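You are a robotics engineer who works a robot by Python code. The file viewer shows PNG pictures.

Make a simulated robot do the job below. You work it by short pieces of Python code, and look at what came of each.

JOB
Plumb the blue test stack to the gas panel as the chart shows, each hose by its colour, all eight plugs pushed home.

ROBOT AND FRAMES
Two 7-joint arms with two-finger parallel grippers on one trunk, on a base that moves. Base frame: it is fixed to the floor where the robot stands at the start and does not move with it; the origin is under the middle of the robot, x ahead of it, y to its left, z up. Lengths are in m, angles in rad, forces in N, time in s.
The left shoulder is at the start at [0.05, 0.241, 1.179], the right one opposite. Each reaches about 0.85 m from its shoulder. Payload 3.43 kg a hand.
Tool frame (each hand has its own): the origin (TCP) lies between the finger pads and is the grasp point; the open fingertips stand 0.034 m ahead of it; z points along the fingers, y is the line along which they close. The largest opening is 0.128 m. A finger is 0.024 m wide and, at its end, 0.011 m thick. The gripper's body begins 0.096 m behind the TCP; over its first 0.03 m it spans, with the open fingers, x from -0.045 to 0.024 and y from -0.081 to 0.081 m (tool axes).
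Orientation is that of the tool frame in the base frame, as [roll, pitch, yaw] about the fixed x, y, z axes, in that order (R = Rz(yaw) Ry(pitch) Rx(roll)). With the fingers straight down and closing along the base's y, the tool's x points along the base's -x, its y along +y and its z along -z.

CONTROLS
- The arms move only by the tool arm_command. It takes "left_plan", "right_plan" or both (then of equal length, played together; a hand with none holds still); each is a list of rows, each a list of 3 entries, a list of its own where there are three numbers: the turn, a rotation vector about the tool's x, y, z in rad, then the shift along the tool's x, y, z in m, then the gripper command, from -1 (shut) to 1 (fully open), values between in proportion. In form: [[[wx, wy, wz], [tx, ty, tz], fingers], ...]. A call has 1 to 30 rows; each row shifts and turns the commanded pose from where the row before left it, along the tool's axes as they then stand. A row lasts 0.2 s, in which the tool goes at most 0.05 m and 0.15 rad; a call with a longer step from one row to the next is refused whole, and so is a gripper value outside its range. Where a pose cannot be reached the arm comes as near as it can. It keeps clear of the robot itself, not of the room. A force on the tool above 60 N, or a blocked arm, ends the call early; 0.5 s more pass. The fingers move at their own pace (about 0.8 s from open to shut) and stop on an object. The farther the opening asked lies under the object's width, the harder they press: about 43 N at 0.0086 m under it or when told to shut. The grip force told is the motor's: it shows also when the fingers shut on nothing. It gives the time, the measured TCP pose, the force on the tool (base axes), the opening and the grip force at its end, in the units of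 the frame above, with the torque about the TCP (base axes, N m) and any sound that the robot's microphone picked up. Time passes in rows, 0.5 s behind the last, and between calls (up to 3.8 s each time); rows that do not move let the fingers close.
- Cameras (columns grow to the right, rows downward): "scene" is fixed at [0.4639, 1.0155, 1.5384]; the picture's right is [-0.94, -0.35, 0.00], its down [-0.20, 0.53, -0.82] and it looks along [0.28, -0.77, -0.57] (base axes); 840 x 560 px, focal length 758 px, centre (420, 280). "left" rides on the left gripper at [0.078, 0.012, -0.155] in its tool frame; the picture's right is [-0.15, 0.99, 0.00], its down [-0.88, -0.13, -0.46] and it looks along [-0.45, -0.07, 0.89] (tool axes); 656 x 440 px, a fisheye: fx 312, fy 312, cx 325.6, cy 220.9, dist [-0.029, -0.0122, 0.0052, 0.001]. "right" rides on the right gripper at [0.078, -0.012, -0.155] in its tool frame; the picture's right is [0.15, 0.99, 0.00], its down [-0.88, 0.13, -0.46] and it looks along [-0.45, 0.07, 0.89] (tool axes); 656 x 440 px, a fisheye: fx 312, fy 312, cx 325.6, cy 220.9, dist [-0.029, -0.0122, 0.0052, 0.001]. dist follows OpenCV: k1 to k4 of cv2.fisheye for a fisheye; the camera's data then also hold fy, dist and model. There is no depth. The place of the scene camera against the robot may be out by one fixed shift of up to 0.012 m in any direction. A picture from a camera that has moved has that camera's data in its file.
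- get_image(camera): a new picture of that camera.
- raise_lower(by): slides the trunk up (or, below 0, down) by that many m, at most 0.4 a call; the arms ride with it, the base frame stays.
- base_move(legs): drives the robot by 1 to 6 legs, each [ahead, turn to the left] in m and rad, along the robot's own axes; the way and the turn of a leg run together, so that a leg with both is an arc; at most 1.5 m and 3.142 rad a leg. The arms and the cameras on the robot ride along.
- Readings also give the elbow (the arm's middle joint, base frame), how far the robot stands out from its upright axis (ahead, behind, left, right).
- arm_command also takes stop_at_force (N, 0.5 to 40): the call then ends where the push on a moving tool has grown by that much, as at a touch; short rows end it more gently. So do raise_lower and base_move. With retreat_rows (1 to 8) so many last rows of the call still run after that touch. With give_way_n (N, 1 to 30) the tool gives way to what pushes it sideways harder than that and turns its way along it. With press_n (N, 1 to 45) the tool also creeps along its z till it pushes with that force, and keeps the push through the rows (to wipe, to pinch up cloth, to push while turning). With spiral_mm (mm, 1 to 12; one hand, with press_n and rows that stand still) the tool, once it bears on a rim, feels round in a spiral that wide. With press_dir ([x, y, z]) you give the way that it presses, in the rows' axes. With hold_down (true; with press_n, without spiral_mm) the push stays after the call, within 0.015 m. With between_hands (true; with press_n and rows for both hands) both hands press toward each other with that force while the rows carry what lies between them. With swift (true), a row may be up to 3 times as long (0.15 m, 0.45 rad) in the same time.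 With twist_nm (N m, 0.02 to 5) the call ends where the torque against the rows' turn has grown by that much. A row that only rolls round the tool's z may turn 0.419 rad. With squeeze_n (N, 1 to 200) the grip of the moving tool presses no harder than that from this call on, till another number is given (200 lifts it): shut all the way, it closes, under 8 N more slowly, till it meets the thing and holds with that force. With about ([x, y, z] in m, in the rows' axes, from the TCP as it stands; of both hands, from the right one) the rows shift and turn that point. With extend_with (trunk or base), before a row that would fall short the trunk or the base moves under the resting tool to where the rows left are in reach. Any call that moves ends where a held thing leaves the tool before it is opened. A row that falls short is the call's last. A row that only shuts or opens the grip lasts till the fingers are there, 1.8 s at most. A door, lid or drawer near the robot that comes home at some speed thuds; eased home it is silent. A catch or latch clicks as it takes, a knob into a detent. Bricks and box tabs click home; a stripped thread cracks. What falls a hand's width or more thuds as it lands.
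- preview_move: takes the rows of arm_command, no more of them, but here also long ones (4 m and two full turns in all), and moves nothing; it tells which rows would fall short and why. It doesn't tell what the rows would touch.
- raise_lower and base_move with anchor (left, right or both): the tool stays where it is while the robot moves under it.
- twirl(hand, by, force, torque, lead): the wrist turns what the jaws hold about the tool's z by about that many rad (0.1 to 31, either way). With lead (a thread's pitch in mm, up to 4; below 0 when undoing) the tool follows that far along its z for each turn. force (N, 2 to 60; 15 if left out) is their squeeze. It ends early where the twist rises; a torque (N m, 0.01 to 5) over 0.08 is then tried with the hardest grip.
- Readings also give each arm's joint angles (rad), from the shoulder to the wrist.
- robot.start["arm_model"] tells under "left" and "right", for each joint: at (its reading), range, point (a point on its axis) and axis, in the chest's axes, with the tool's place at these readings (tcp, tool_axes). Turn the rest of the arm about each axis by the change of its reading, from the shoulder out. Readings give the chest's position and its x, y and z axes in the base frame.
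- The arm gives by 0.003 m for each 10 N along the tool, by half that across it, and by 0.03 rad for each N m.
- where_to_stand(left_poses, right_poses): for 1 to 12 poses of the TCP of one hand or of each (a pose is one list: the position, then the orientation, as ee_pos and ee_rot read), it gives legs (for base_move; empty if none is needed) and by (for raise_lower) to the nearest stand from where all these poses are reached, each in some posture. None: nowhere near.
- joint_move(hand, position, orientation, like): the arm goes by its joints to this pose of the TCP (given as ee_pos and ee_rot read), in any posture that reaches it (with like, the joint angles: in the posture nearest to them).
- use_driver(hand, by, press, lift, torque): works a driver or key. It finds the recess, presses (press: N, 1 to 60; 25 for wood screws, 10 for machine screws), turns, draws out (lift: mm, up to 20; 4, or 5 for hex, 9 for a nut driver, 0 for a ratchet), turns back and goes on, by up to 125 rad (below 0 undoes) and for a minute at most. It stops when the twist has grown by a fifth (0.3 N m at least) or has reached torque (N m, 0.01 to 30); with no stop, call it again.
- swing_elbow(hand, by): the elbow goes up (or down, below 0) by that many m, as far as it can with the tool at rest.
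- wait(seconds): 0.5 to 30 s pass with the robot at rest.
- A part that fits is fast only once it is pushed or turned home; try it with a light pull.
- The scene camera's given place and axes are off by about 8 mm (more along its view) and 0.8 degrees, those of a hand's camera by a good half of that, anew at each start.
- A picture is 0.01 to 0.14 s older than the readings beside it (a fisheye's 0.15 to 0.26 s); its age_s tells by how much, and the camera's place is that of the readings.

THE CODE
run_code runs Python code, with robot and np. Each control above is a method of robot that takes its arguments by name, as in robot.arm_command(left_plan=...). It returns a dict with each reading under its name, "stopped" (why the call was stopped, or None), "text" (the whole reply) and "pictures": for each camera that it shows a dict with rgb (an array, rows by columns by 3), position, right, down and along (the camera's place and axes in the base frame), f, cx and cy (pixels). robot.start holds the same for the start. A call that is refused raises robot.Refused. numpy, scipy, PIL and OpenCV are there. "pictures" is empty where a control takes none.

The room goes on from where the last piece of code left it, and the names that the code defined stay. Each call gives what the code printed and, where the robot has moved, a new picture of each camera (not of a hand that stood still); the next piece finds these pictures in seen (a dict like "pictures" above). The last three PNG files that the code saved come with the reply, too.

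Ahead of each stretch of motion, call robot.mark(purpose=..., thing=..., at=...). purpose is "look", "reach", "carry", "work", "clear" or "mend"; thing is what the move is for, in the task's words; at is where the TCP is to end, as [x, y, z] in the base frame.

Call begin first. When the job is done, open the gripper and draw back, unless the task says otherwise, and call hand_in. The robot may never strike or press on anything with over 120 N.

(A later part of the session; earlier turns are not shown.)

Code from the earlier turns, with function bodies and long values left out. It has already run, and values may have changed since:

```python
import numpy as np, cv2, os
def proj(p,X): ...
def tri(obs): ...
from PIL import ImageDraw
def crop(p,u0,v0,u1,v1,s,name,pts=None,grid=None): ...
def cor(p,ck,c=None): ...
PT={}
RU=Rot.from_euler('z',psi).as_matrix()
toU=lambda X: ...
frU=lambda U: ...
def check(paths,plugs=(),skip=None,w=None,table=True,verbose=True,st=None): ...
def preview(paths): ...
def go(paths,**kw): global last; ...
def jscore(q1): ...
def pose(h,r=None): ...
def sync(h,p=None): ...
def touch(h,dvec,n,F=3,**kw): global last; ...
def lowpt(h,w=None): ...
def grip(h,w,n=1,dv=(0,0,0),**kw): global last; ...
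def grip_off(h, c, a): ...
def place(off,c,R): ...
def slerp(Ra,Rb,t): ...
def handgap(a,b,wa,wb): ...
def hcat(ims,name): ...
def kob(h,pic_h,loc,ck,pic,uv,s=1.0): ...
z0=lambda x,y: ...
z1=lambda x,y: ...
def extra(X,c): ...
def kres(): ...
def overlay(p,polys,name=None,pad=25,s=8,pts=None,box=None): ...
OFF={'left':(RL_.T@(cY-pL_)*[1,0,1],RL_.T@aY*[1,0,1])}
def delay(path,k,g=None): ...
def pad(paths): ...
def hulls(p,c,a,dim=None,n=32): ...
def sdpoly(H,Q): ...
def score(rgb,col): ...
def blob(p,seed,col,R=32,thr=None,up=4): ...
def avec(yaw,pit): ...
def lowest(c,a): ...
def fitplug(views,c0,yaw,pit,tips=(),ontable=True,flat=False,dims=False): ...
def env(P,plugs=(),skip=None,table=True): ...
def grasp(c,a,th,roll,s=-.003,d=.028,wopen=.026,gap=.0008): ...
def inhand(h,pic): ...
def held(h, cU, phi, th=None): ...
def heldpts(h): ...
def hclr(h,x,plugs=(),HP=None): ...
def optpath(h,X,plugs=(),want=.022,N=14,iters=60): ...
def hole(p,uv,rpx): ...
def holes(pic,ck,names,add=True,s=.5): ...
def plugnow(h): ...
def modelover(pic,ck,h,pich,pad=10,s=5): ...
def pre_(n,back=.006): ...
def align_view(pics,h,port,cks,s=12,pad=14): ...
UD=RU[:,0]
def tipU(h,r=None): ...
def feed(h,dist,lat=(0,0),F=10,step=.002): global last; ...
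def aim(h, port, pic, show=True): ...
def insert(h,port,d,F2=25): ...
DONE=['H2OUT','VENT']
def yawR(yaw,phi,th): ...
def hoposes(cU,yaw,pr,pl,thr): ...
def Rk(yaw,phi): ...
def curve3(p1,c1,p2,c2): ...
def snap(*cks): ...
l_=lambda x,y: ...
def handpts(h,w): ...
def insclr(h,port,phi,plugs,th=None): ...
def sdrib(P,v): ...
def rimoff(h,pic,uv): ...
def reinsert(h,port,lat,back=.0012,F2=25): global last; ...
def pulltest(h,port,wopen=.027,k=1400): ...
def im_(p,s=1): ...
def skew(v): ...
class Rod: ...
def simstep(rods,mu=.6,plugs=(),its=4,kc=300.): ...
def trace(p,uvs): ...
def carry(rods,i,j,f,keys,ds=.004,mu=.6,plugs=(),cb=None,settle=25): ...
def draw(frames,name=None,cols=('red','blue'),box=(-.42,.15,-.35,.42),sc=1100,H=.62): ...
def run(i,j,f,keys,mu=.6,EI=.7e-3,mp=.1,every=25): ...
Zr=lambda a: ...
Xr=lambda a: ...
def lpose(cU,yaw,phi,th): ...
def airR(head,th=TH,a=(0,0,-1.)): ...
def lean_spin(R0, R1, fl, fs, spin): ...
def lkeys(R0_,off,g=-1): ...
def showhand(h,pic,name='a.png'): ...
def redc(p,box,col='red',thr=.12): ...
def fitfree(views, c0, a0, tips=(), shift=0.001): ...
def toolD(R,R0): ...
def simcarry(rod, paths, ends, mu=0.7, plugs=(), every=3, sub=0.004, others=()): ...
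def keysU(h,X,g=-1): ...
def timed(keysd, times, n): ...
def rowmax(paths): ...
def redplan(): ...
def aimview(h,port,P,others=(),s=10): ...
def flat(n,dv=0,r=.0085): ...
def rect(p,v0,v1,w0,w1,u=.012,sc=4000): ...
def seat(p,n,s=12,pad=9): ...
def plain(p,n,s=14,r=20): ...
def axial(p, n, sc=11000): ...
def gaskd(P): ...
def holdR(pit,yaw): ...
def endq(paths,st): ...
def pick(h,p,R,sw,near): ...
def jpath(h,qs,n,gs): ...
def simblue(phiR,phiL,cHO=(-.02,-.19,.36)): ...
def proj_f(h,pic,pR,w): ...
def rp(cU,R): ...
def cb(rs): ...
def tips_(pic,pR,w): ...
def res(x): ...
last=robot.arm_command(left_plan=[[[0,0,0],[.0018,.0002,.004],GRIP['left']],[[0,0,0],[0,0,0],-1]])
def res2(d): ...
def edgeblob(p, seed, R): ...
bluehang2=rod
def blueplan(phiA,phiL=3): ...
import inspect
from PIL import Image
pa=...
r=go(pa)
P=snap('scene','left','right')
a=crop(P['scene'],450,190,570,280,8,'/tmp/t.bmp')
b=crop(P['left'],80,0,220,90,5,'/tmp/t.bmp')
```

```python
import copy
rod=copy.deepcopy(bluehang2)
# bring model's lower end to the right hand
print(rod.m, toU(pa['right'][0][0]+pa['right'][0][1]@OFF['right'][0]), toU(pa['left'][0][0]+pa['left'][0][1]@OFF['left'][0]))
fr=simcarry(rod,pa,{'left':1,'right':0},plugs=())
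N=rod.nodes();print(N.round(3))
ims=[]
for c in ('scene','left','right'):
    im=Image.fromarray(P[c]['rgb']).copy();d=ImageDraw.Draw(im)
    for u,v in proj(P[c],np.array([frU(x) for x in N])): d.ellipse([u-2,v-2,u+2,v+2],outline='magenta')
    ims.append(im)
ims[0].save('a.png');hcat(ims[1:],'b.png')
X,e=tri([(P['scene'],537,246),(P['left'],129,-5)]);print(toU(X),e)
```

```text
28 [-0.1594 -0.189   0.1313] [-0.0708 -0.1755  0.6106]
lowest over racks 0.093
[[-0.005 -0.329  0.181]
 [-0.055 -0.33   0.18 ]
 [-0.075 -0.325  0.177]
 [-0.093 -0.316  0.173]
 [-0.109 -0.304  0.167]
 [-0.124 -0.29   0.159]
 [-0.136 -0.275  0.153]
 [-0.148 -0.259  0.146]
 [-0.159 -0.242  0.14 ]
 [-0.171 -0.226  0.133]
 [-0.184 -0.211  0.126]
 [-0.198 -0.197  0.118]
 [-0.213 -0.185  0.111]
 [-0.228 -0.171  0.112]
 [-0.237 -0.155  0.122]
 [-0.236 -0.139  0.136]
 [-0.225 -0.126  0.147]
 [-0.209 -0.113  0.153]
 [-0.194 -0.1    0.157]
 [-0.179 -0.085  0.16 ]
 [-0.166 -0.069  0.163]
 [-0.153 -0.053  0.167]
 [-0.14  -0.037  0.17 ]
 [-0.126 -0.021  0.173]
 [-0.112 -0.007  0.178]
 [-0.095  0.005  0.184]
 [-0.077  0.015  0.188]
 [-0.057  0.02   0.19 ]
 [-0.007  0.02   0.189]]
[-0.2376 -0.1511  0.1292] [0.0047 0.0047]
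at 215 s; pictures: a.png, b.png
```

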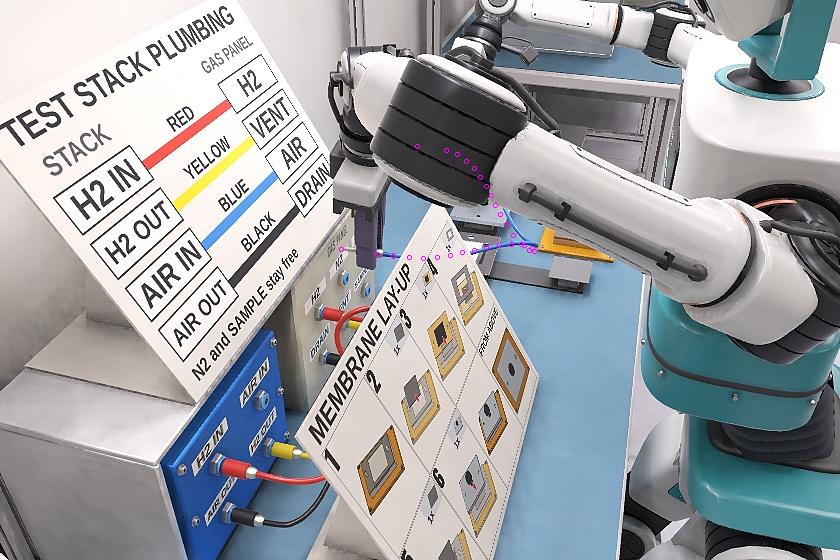

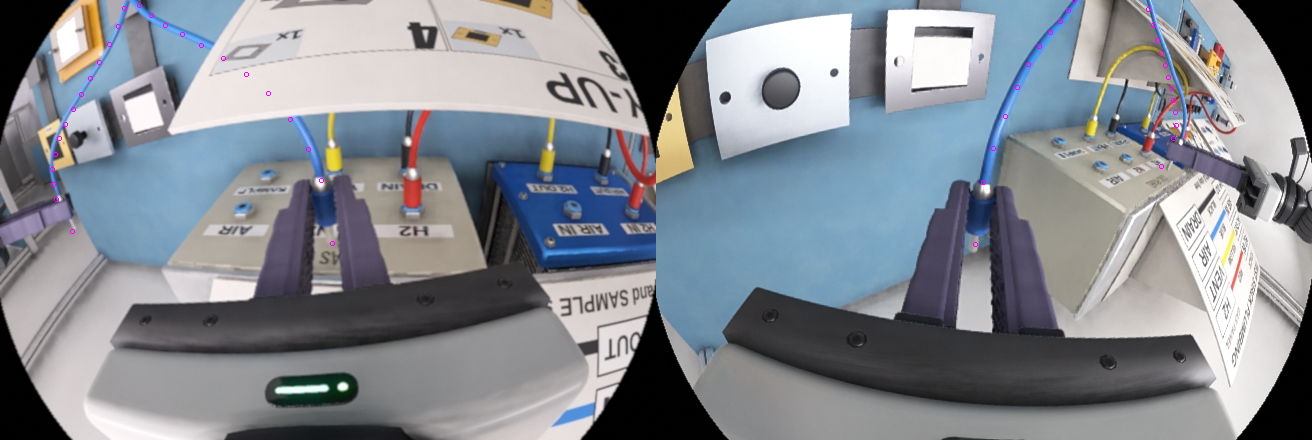

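```python
def stageB(phiA,phiL=3,n=16):
    XL=[[-.035,.12,.185,7,7],[-.035,.21,.165,4,8],[*pre_('AIRIN',.004),phiL]]
    XR=[[-.04,-.275,.175,(phiA-40)/2,10],[-.042,-.185,.16,(4*phiA-40)/5,10],[-.039,-.115,.143,phiA,10],[*pre_('AIR',.004),phiA]]
    KL=[(*pose('left'),-1)]+keysU('left',XL);KL.append(KL[-1])
    return timed({'left':KL,'right':[(*pose('right'),-1)]+keysU('right',XR)},{'left':[0,.3,.58,.85,1],'right':[0,.3,.58,.83,1]},n)
ims=[]
for phiA in (-10,-25,-40):
    pb=stageB(phiA);print(phiA,rowmax(pb));check(pb,plugs=DONE,w=.02,verbose=False)
    print('gap',min(handgap(a,b,.02,.02) for a,b in zip(pb['left'],pb['right'])),'sep',max(np.linalg.norm((a[0]+a[1]@OFF['left'][0])-(b[0]+b[1]@OFF['right'][0])) for a,b in zip(pb['left'],pb['right'])))
    rr=copy.deepcopy(rod);fr=simcarry(rr,pb,{'left':1,'right':0},plugs=DONE)
    N=rr.nodes();T=np.diff(N,axis=0);T/=np.linalg.norm(T,axis=1)[:,None];print('min radius',(.021/np.arccos(np.clip((T[1:]*T[:-1]).sum(1),-1,1))).min())
    ims.append(draw(fr,cols=('blue',),sc=700,H=.35))
W=max(i.width for i in ims);im=Image.new('RGB',(W,sum(i.height for i in ims)),'white');y=0
for i in ims: im.paste(i,(0,y));y+=i.height
im.save('a.png')
```

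```text
-10 {'left': (np.float64(0.021), np.float64(0.026)), 'right': (np.float64(0.064), np.float64(0.026))}
left min body 0.027 fing 0.025 arm 0.073 ikerr 0.0000 end q [ 2.17  0.88 -2.28  1.85  1.79 -1.12  0.84] elbow [0.5384 0.6833 1.2892]
right min body 0.032 fing 0.025 arm 0.105 ikerr 0.0000 end q [ 1.43  0.51 -1.33  1.76  1.38 -1.54  1.22] elbow [ 0.6761 -0.1582  1.1469]
gap 0.1994889902808792 sep 0.4021791334301597
lowest over racks 0.127
min radius 0.03034821264323101
-25 {'left': (np.float64(0.021), np.float64(0.026)), 'right': (np.float64(0.032), np.float64(0.025))}
left min body 0.027 fing 0.025 arm 0.073 ikerr 0.0000 end q [ 2.17  0.88 -2.28  1.85  1.79 -1.12  0.84] elbow [0.5384 0.6833 1.2892]
right min body 0.035 fing 0.025 arm 0.127 ikerr 0.0000 end q [ 1.33  0.69 -1.26  1.83  1.47 -1.3   1.12] elbow [ 0.6464 -0.2068  1.1274]
gap 0.2344704427438469 sep 0.40222345213866645
lowest over racks 0.127
min radius 0.03042096952609176
-40 {'left': (np.float64(0.021), np.float64(0.026)), 'right': (np.float64(0.001), np.float64(0.025))}
left min body 0.027 fing 0.025 arm 0.073 ikerr 0.0000 end q [ 2.17  0.88 -2.28  1.85  1.79 -1.12  0.84] elbow [0.5384 0.6833 1.2892]
right min body 0.034 fing 0.025 arm 0.124 ikerr 0.0000 end q [ 1.21  0.83 -1.22  1.85  1.63 -1.04  0.95] elbow [ 0.6127 -0.2429  1.109 ]
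gap 0.2600838104748001 sep 0.40227474604399616
lowest over racks 0.127
min radius 0.030049116122908916
at 215 s; pictures: a.png
```

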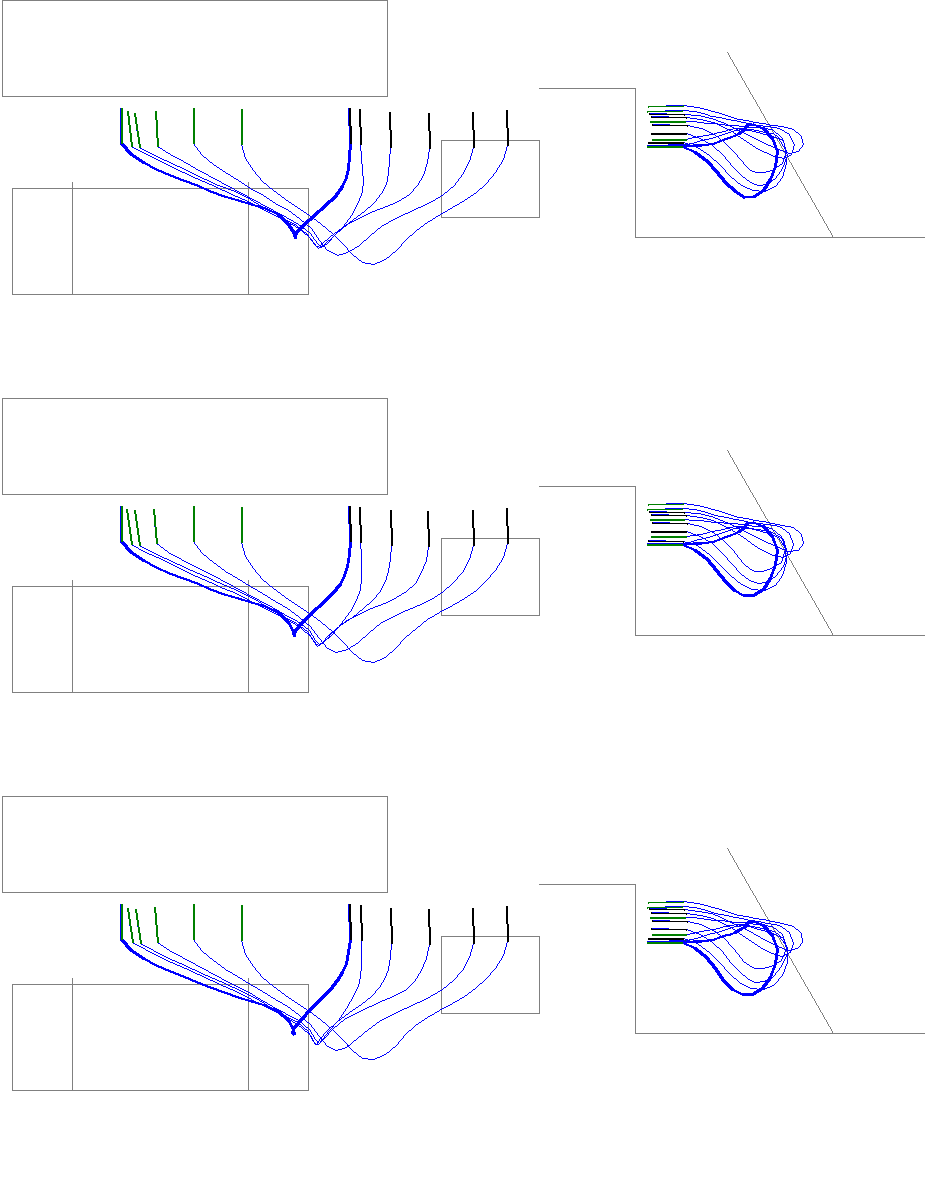

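```python
pb=stageB(-40,n=15);print(rowmax(pb));preview(pb)
robot.mark(purpose='carry',thing='blue hose plugs to AIR IN and AIR',at=pb['left'][-1][0].tolist())
r=go(pb,stop_at_force=12) if False else go(pb)
P=snap('scene','left','right')
```

```text
{'left': (np.float64(0.022), np.float64(0.027)), 'right': (np.float64(0.001), np.float64(0.027))}
15 rows: every row is in reach
stopped: None t 221.2
left [0.8012 0.49   0.9717] U [-0.0416  0.246   0.1527] F [-0.2, 0.5, -0.6] M [0.0, 0.01, 0.03] w 0.0143 g 42.8 q [2.059, 0.92, -2.133, 1.847, 1.724, -1.197, 0.859] el [0.539, 0.6905, 1.2683]
right [0.8196 0.1504 0.9679] U [-0.0439 -0.0941  0.1489] F [0.8, -0.8, -0.3] M [-0.01, 0.0, 0.01] w 0.0143 g 43.7 q [1.196, 0.829, -1.21, 1.845, 1.625, -1.049, 0.948] el [0.6131, -0.243, 1.1067]
  > left joints allow a turn about the tool's z of: [3.84, -2.094]
  > right joints allow a turn about the tool's z of: [2.094, -3.84]
  > stops so far: 1
left err [ 0.0005 -0.0017 -0.0017] [-0.002 -0.    -0.001]
right err [-0.0014  0.0009 -0.0001] [-0.002  0.004  0.002]
at 221 s; pictures: scene, right, left
```

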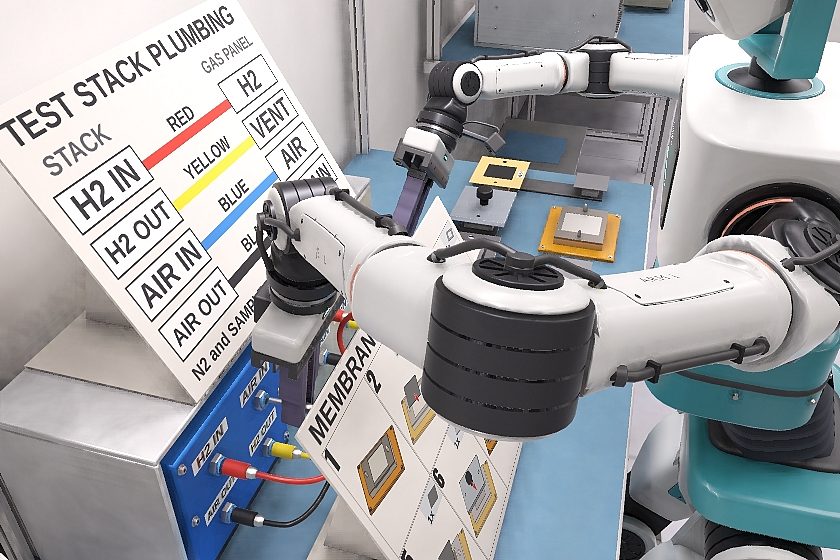

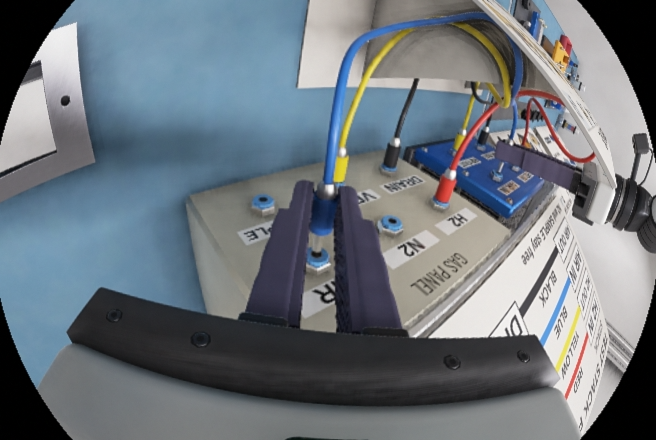

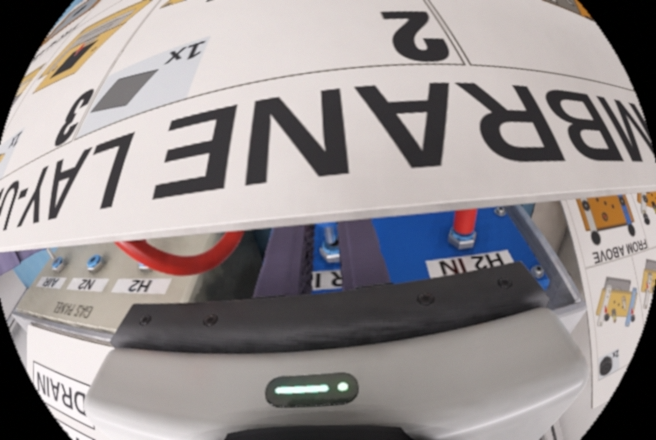

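```python
try:
    d=aimview('left','AIRIN',P,('scene',));print(d)
except Exception as e: print('err',e)
```

```text
pixel [335.4 243. ] model [333.5 242.4] prior [0.002  0.0021 0.0017] fused [0.0024 0.0031 0.002 ] axis [1.     0.0005 0.0007]
left tip U [-0.0031  0.2443  0.1287] port U [-0.0016  0.2465  0.1305] axis [1.     0.0005 0.0007]
box 255 387 10
[0.0024 0.0031 0.002 ]
at 221 s; pictures: a.png
```

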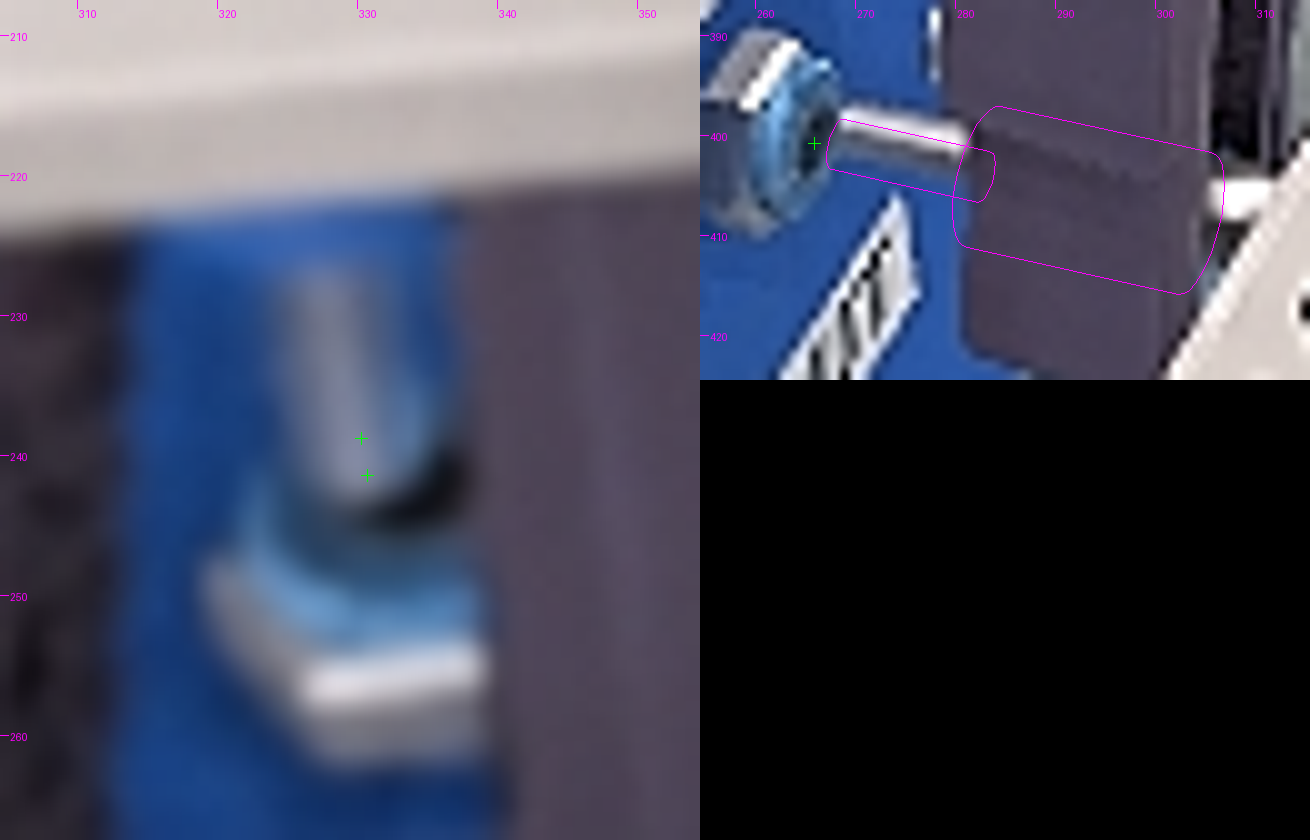

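```python
def axv(P,n,cams):
    ims=[]
    for c in cams:
        pc=cor(P[c],c);o=np.array(pc['position']);e=np.cross(UD,PT[n]-o);e/=np.linalg.norm(e);print(c,'picture down =',(e@RU).round(2))
        im=axial(pc,n,sc=20000);d=ImageDraw.Draw(im)
        for t in np.arange(-.012,.0121,.002): d.line([(im.width-25,(t+.014)*20000),(im.width,(t+.014)*20000)],fill='magenta');d.text((im.width-45,(t+.014)*20000-5),'%d'%round(t*1000),fill='magenta')
        d.line([(380,280),(im.width,280)],fill='lime')
        ims.append(im.crop((380,0,im.width,im.height)))
    W=ims[0].width;o=Image.new('RGB',(W*2,ims[0].height*((len(ims)+1)//2)))
    for i,im in enumerate(ims): o.paste(im,((i%2)*W,(i//2)*im.height))
    o.save('a.png')
axv(P,'AIRIN',['scene','right','left'])
```

```text
scene picture down = [ 0.    0.74 -0.67]
right picture down = [0.   0.25 0.97]
left picture down = [ 0.    0.99 -0.11]
at 221 s; pictures: a.png
```

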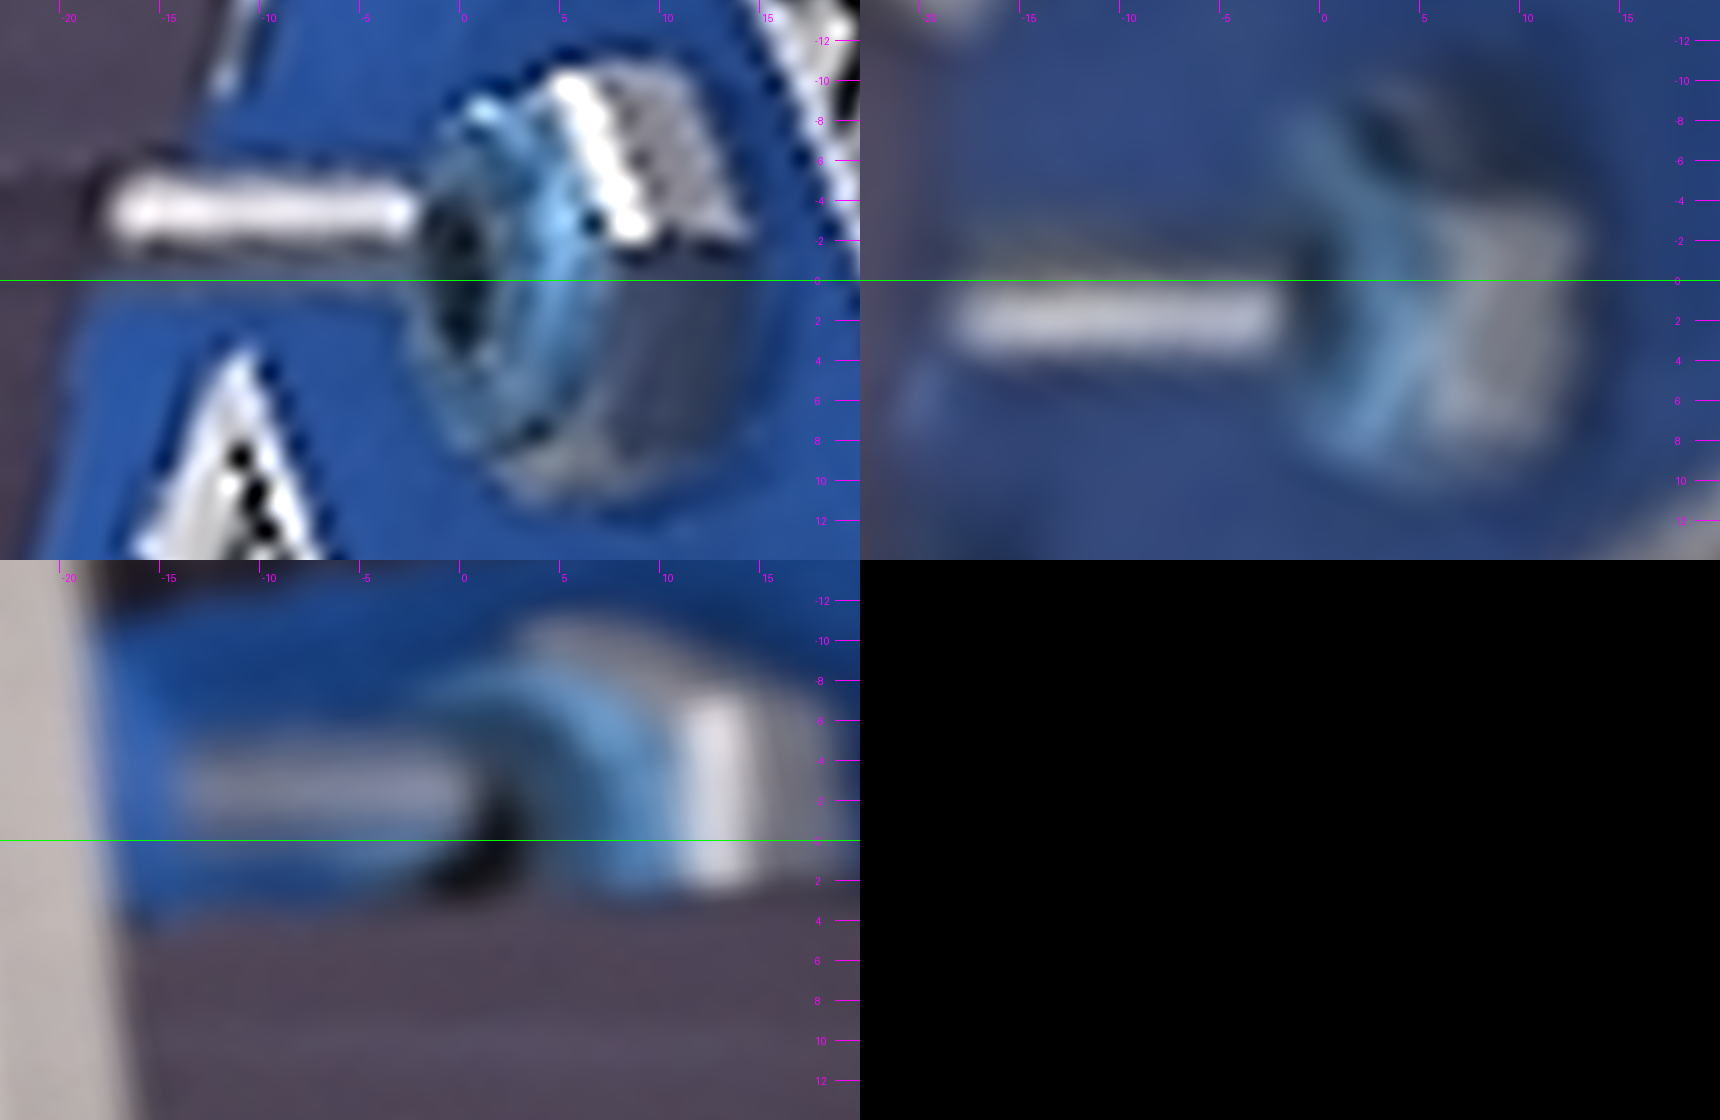

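```python
ok=insert('left','AIRIN',np.array([.002,.002,.0]));print(ok)
```

```text
stopped: stopped in row 4 (left hand): the force on the tool changed by as much as was asked; the commanded pose now lies on the row's line, as far along as the tool got t 222.5
left [0.8042 0.4918 0.9732] U [-0.0385  0.2476  0.1542] F [-3.6, -1.6, 1.1] M [0.0, 0.04, 0.05] w 0.0143 g 42.7 q [2.049, 0.913, -2.126, 1.824, 1.737, -1.204, 0.838] el [0.5426, 0.6903, 1.2664]
  > left joints allow a turn about the tool's z of: [3.84, -2.269]
  > stops so far: 1
  > stopped in row 4 (left hand): the force on the tool changed by as much as was asked; the commanded pose now lies on the row's line, as far along as the tool got
tip [-0.0012  0.2461  0.13  ] F_U [-3.6908 -1.3776  1.1   ]
ON THE RIM
False
at 223 s; pictures: scene, left
```

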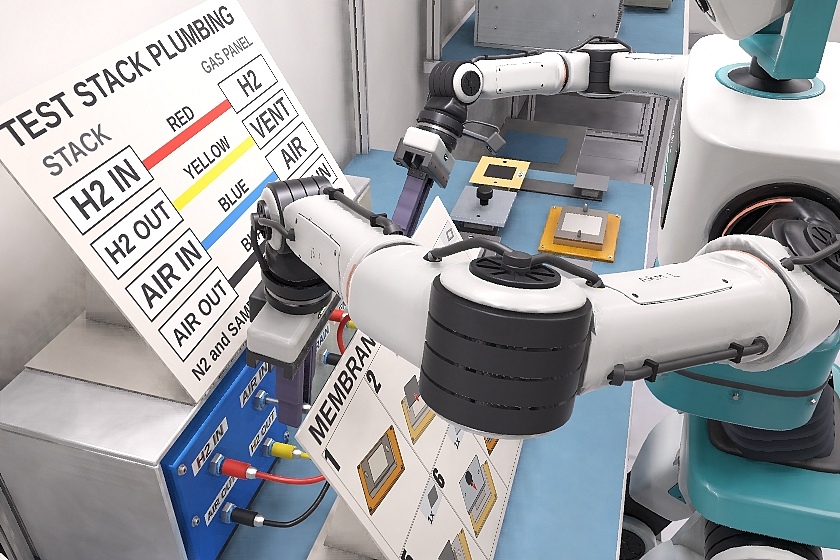

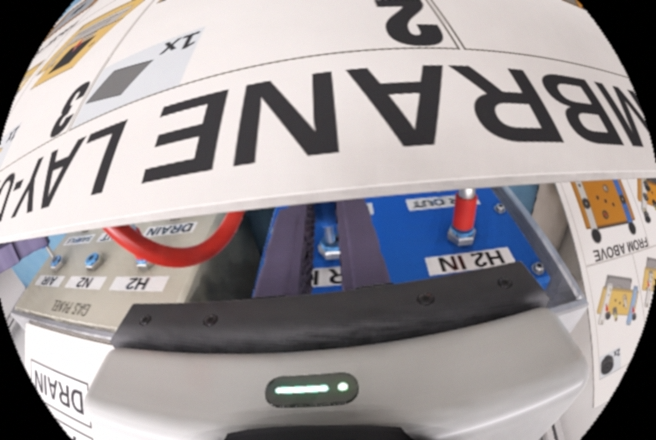

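```python
P0=P;P=snap('scene','left','right')
axv(P,'AIRIN',['scene','right','left'])
print(last['left_ee_rot'],plugnow('left')[1]@RU)
```

```text
scene picture down = [ 0.    0.74 -0.67]
right picture down = [0.   0.25 0.97]
left picture down = [-0.    0.99 -0.12]
[-3.085, 0.148, -3.076] [ 1.      0.0002 -0.0077]
at 223 s; pictures: a.png
```

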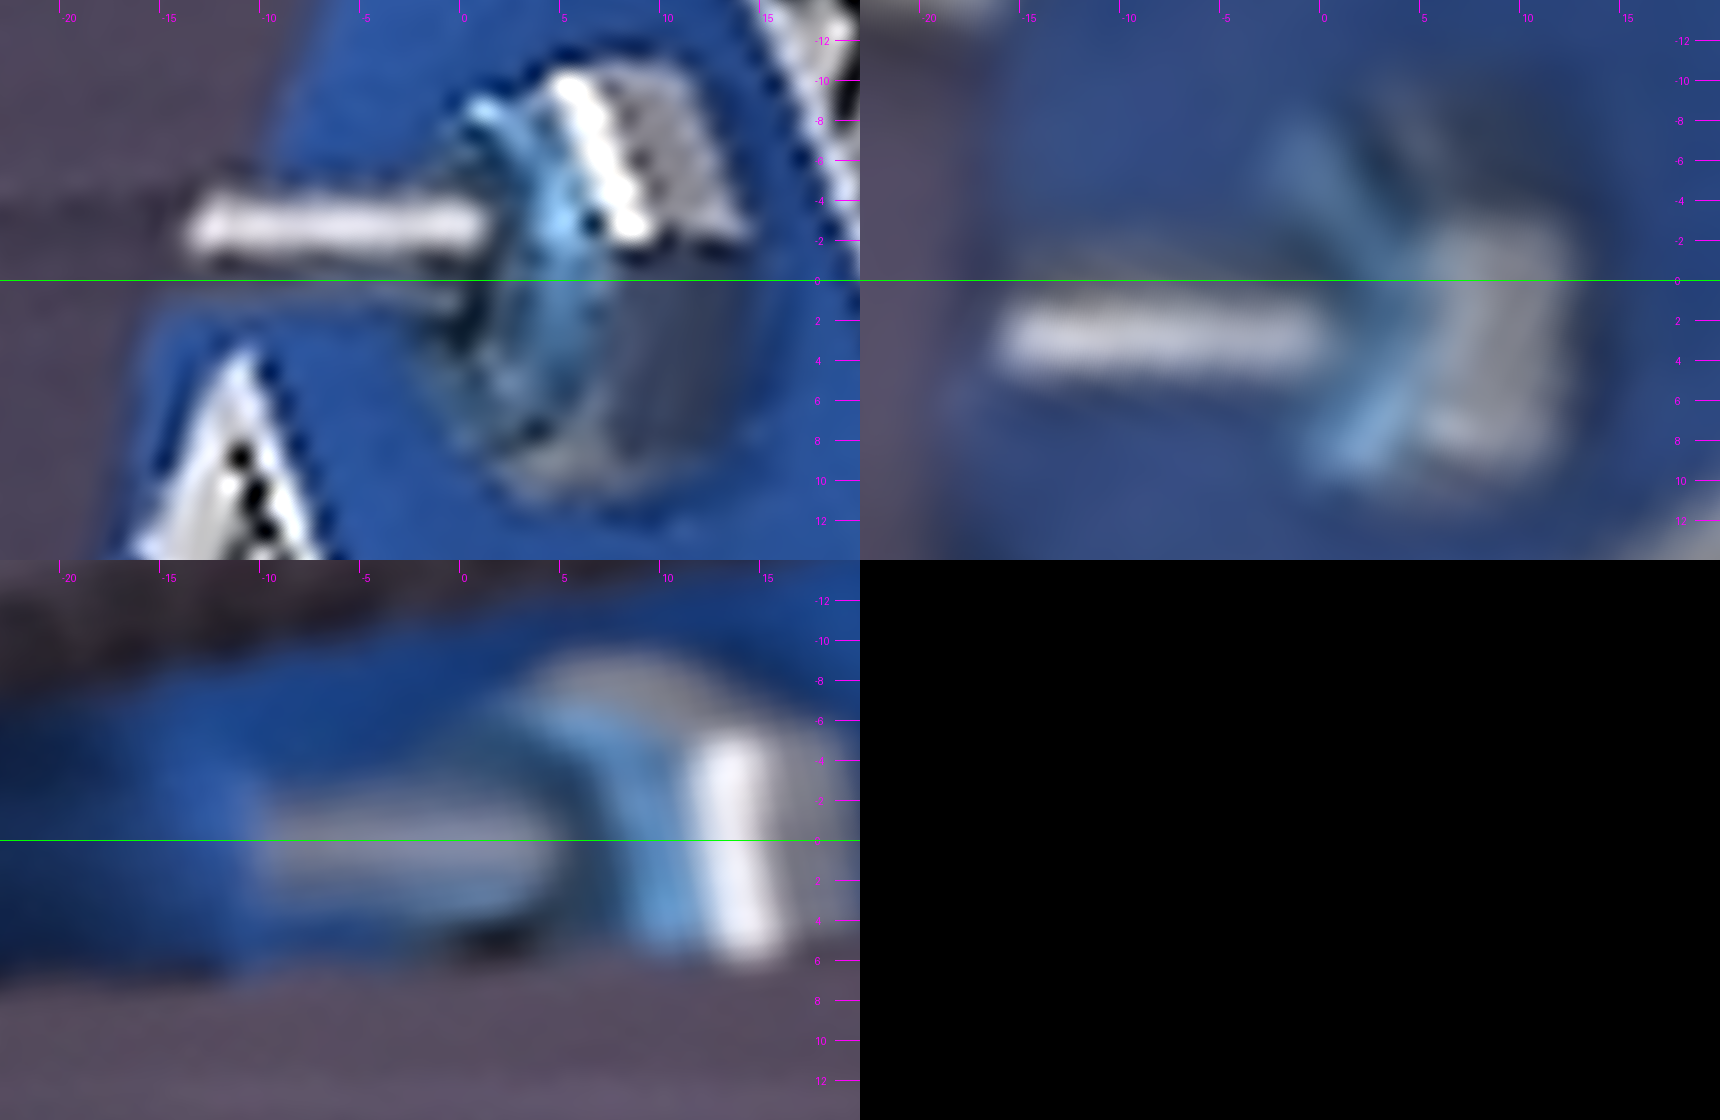

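```python
ok=reinsert('left','AIRIN',(.0011,-.0006));print(ok)
```

```text
stopped: None t 224.4
left [0.8133 0.4937 0.9714] U [-0.0293  0.2489  0.1524] F [-3.4, 0.3, -1.4] M [0.01, 0.16, 0.05] w 0.0143 g 42.3 q [2.033, 0.895, -2.117, 1.782, 1.747, -1.208, 0.815] el [0.5462, 0.6862, 1.268]
  > left joints allow a turn about the tool's z of: [3.84, -2.269]
  > stops so far: 1
tip [0.0079 0.2476 0.1281] F_U [-3.3754  0.5067 -1.4   ]
stopped: None t 226.3
left [0.8236 0.4943 0.9715] U [-0.019   0.2489  0.1525] F [-21.9, -1.4, 1.0] M [-0.02, 0.34, 0.07] w 0.0143 g 42.8 q [2.005, 0.859, -2.101, 1.71, 1.775, -1.223, 0.775] el [0.5594, 0.6789, 1.2639]
  > left joints allow a turn about the tool's z of: [3.665, -2.269]
  > heard: snap
  > stops so far: 1
tip [0.0178 0.2475 0.1275] F_U [-21.9446  -0.0623   1.    ]
True
at 226 s; pictures: scene, left
```

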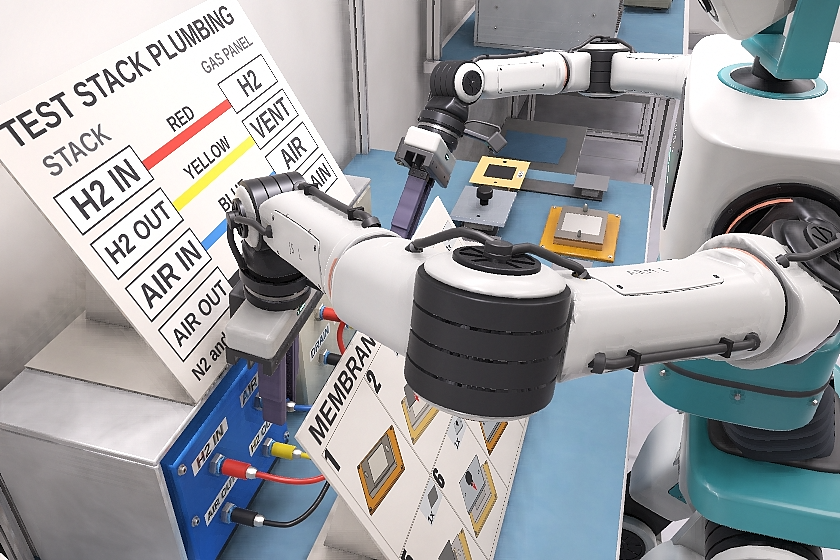

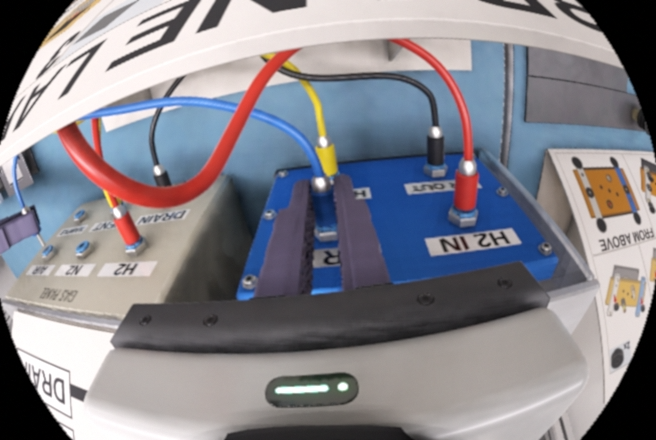

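```python
ok=pulltest('left','AIRIN',.028,k=2000);print(ok)
P=snap('scene','left','right')
d=aimview('right','AIR',P,());print(d)
```

```text
stopped: None t 227.6
left [0.8228 0.4942 0.9711] U [-0.0198  0.2489  0.1521] F [5.6, 0.2, -6.3] M [0.0, 0.14, 0.08] w 0.0143 g 42.6 q [2.016, 0.888, -2.101, 1.759, 1.737, -1.204, 0.808] el [0.5508, 0.6854, 1.2643]
  > left joints allow a turn about the tool's z of: [3.84, -2.269]
  > stops so far: 1
tip [0.0177 0.2475 0.1282] F_U [ 5.6018 -0.1418 -6.3   ]
holds 5.6017768656697475 -0.00011712607739337161
stopped: None t 229.2
left [0.8231 0.494  0.9712] U [-0.0195  0.2486  0.1522] F [0.5, 0.1, 0.6] M [-0.01, -0.03, 0.01] w 0.0281 g 0.1 q [2.012, 0.883, -2.1, 1.752, 1.738, -1.204, 0.806] el [0.5534, 0.6867, 1.2607]
  > left joints allow a turn about the tool's z of: [3.665, -2.269]
  > stops so far: 1
True
pixel [316.2 254.4] model [315.3 254.9] prior [ 0.0057 -0.0006  0.0003] fused [ 0.0054 -0.0001  0.0003] axis [ 1.      0.0003 -0.0058]
right tip U [-0.0055 -0.0797  0.1304] port U [ 0.0004 -0.0797  0.1306] axis [ 1.      0.0003 -0.0058]
[ 0.0054 -0.0001  0.0003]
at 229 s; pictures: scene, left, a.png
```

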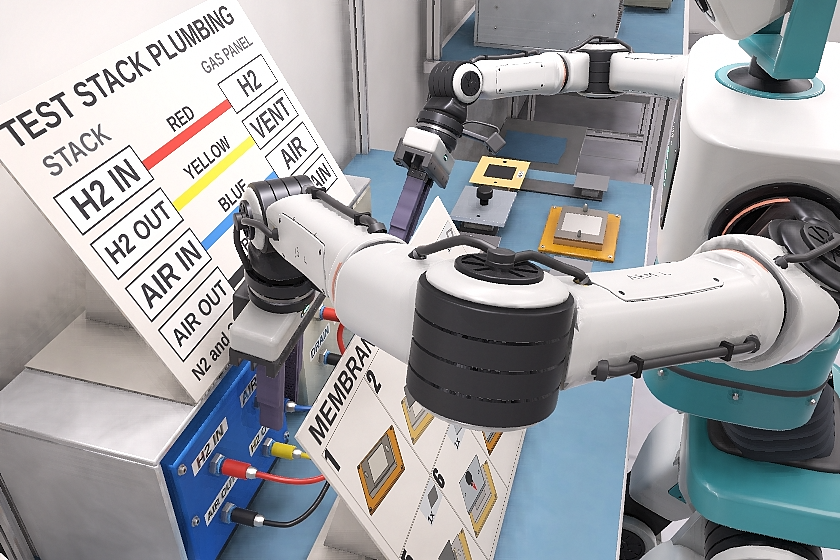

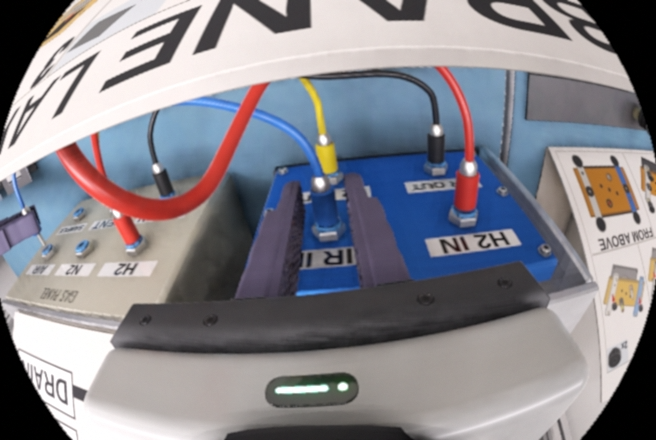

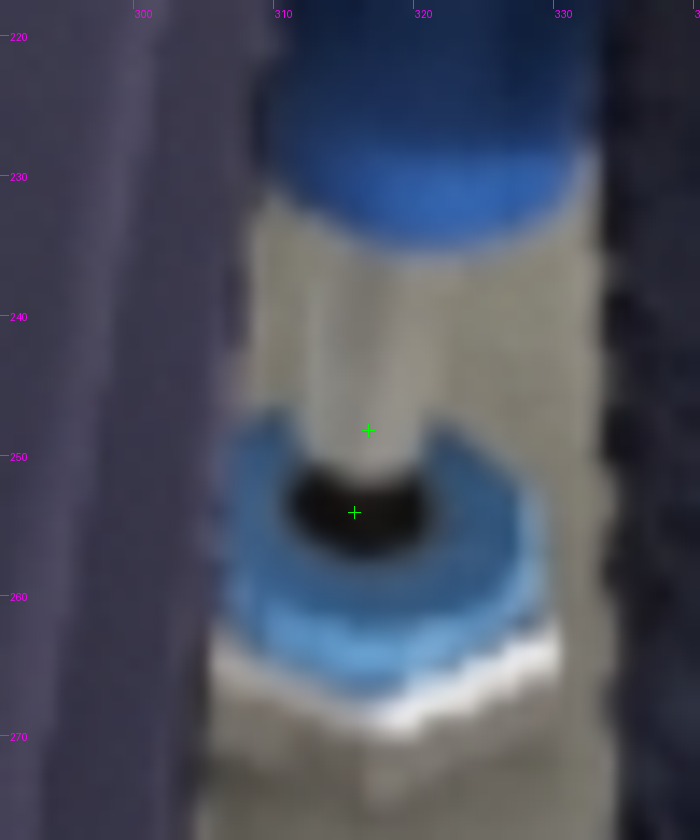

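```python
DONE.append('AIRIN')
axv(P,'AIR',['right','left'])
```

```text
right picture down = [-0.    0.73  0.69]
left picture down = [ 0.    0.43 -0.9 ]
at 229 s; pictures: a.png
```

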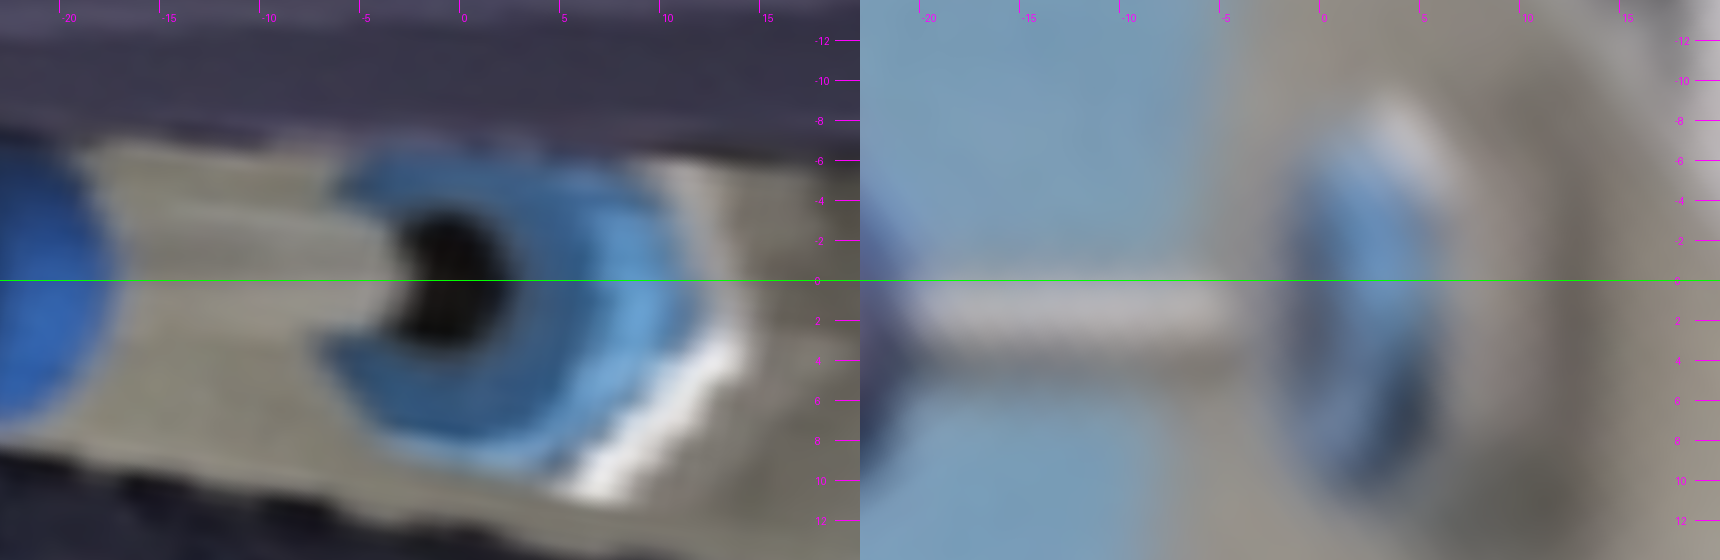

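```python
ok=insert('right','AIR',np.array([.0052,0,.0006]));print(ok)
```

```text
stopped: None t 231.1
right [0.8334 0.1511 0.9683] U [-0.0301 -0.0942  0.1493] F [-3.3, -1.3, -0.6] M [0.01, 0.01, 0.01] w 0.0143 g 43.0 q [1.203, 0.799, -1.203, 1.782, 1.642, -1.066, 0.911] el [0.6198, -0.2357, 1.1044]
  > right joints allow a turn about the tool's z of: [2.094, -3.84]
  > stops so far: 1
tip [ 0.0078 -0.0787  0.1306] F_U [-3.3731 -1.0964 -0.6   ]
stopped: None t 232.9
right [0.8438 0.1506 0.9693] U [-0.0198 -0.0954  0.1503] F [-22.0, -7.1, 5.2] M [-0.01, 0.14, 0.09] w 0.0143 g 42.8 q [1.21, 0.764, -1.197, 1.712, 1.669, -1.094, 0.864] el [0.6229, -0.229, 1.1065]
  > right joints allow a turn about the tool's z of: [2.094, -3.84]
  > heard: snap
  > stops so far: 1
tip [ 0.0178 -0.0795  0.1312] F_U [-22.3919  -5.7456   5.2   ]
True
at 233 s; pictures: scene, right
```

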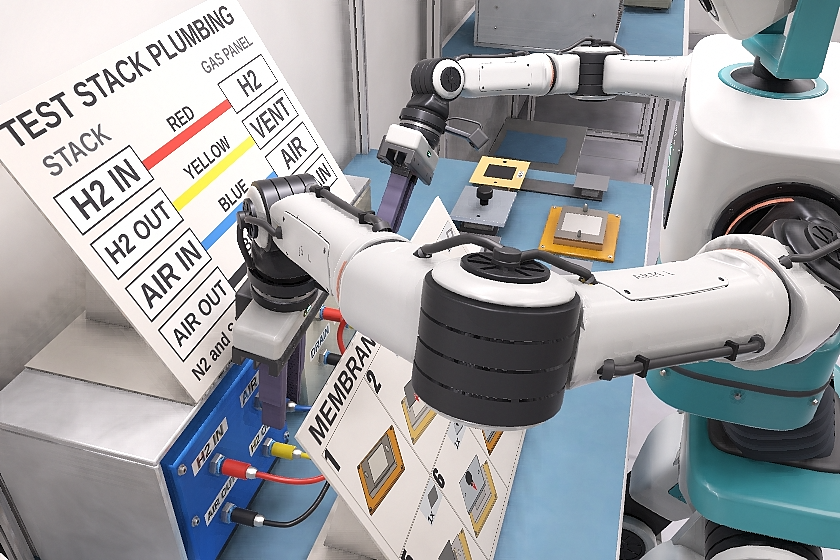

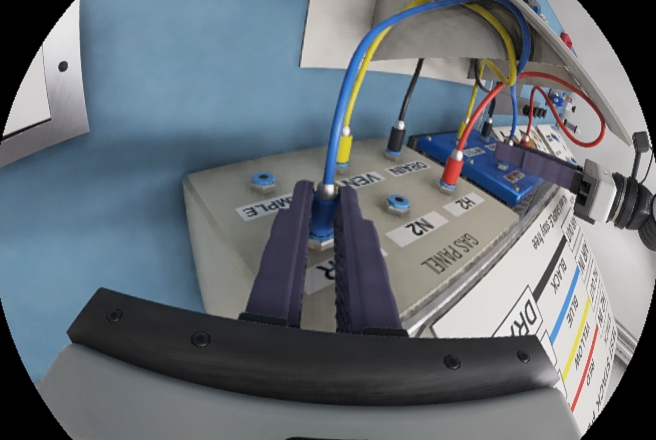

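```python
ok=pulltest('right','AIR',.028,k=2080);print(ok)
P=snap('scene','left','right')
hcat([axial(cor(P['right'],'right'),'AIR'),axial(cor(P['left'],'left'),'AIRIN')],'a.png')
hcat([axial(cor(P['left'],'left'),'H2IN'),axial(cor(P['scene'],'scene'),'H2IN')],'b.png')
```

```text
stopped: None t 234.3
right [0.842  0.1522 0.9682] U [-0.0215 -0.0937  0.1492] F [6.0, 2.6, -1.6] M [-0.01, -0.04, 0.02] w 0.0143 g 43.2 q [1.201, 0.785, -1.196, 1.758, 1.637, -1.068, 0.899] el [0.6224, -0.2287, 1.1058]
  > right joints allow a turn about the tool's z of: [2.094, -3.84]
  > stops so far: 1
tip [ 0.0166 -0.0782  0.1308] F_U [ 6.1473  2.2294 -1.6   ]
holds 6.147342120895573 -0.001163576295707642
stopped: None t 235.9
right [0.8421 0.1522 0.9682] U [-0.0214 -0.0937  0.1492] F [-0.1, -0.1, -0.5] M [0.02, 0.0, -0.02] w 0.0282 g 0.1 q [1.201, 0.784, -1.196, 1.752, 1.637, -1.068, 0.895] el [0.6224, -0.2287, 1.1058]
  > right joints allow a turn about the tool's z of: [2.094, -3.84]
  > stops so far: 1
True
at 236 s; pictures: scene, right, a.png, b.png
```

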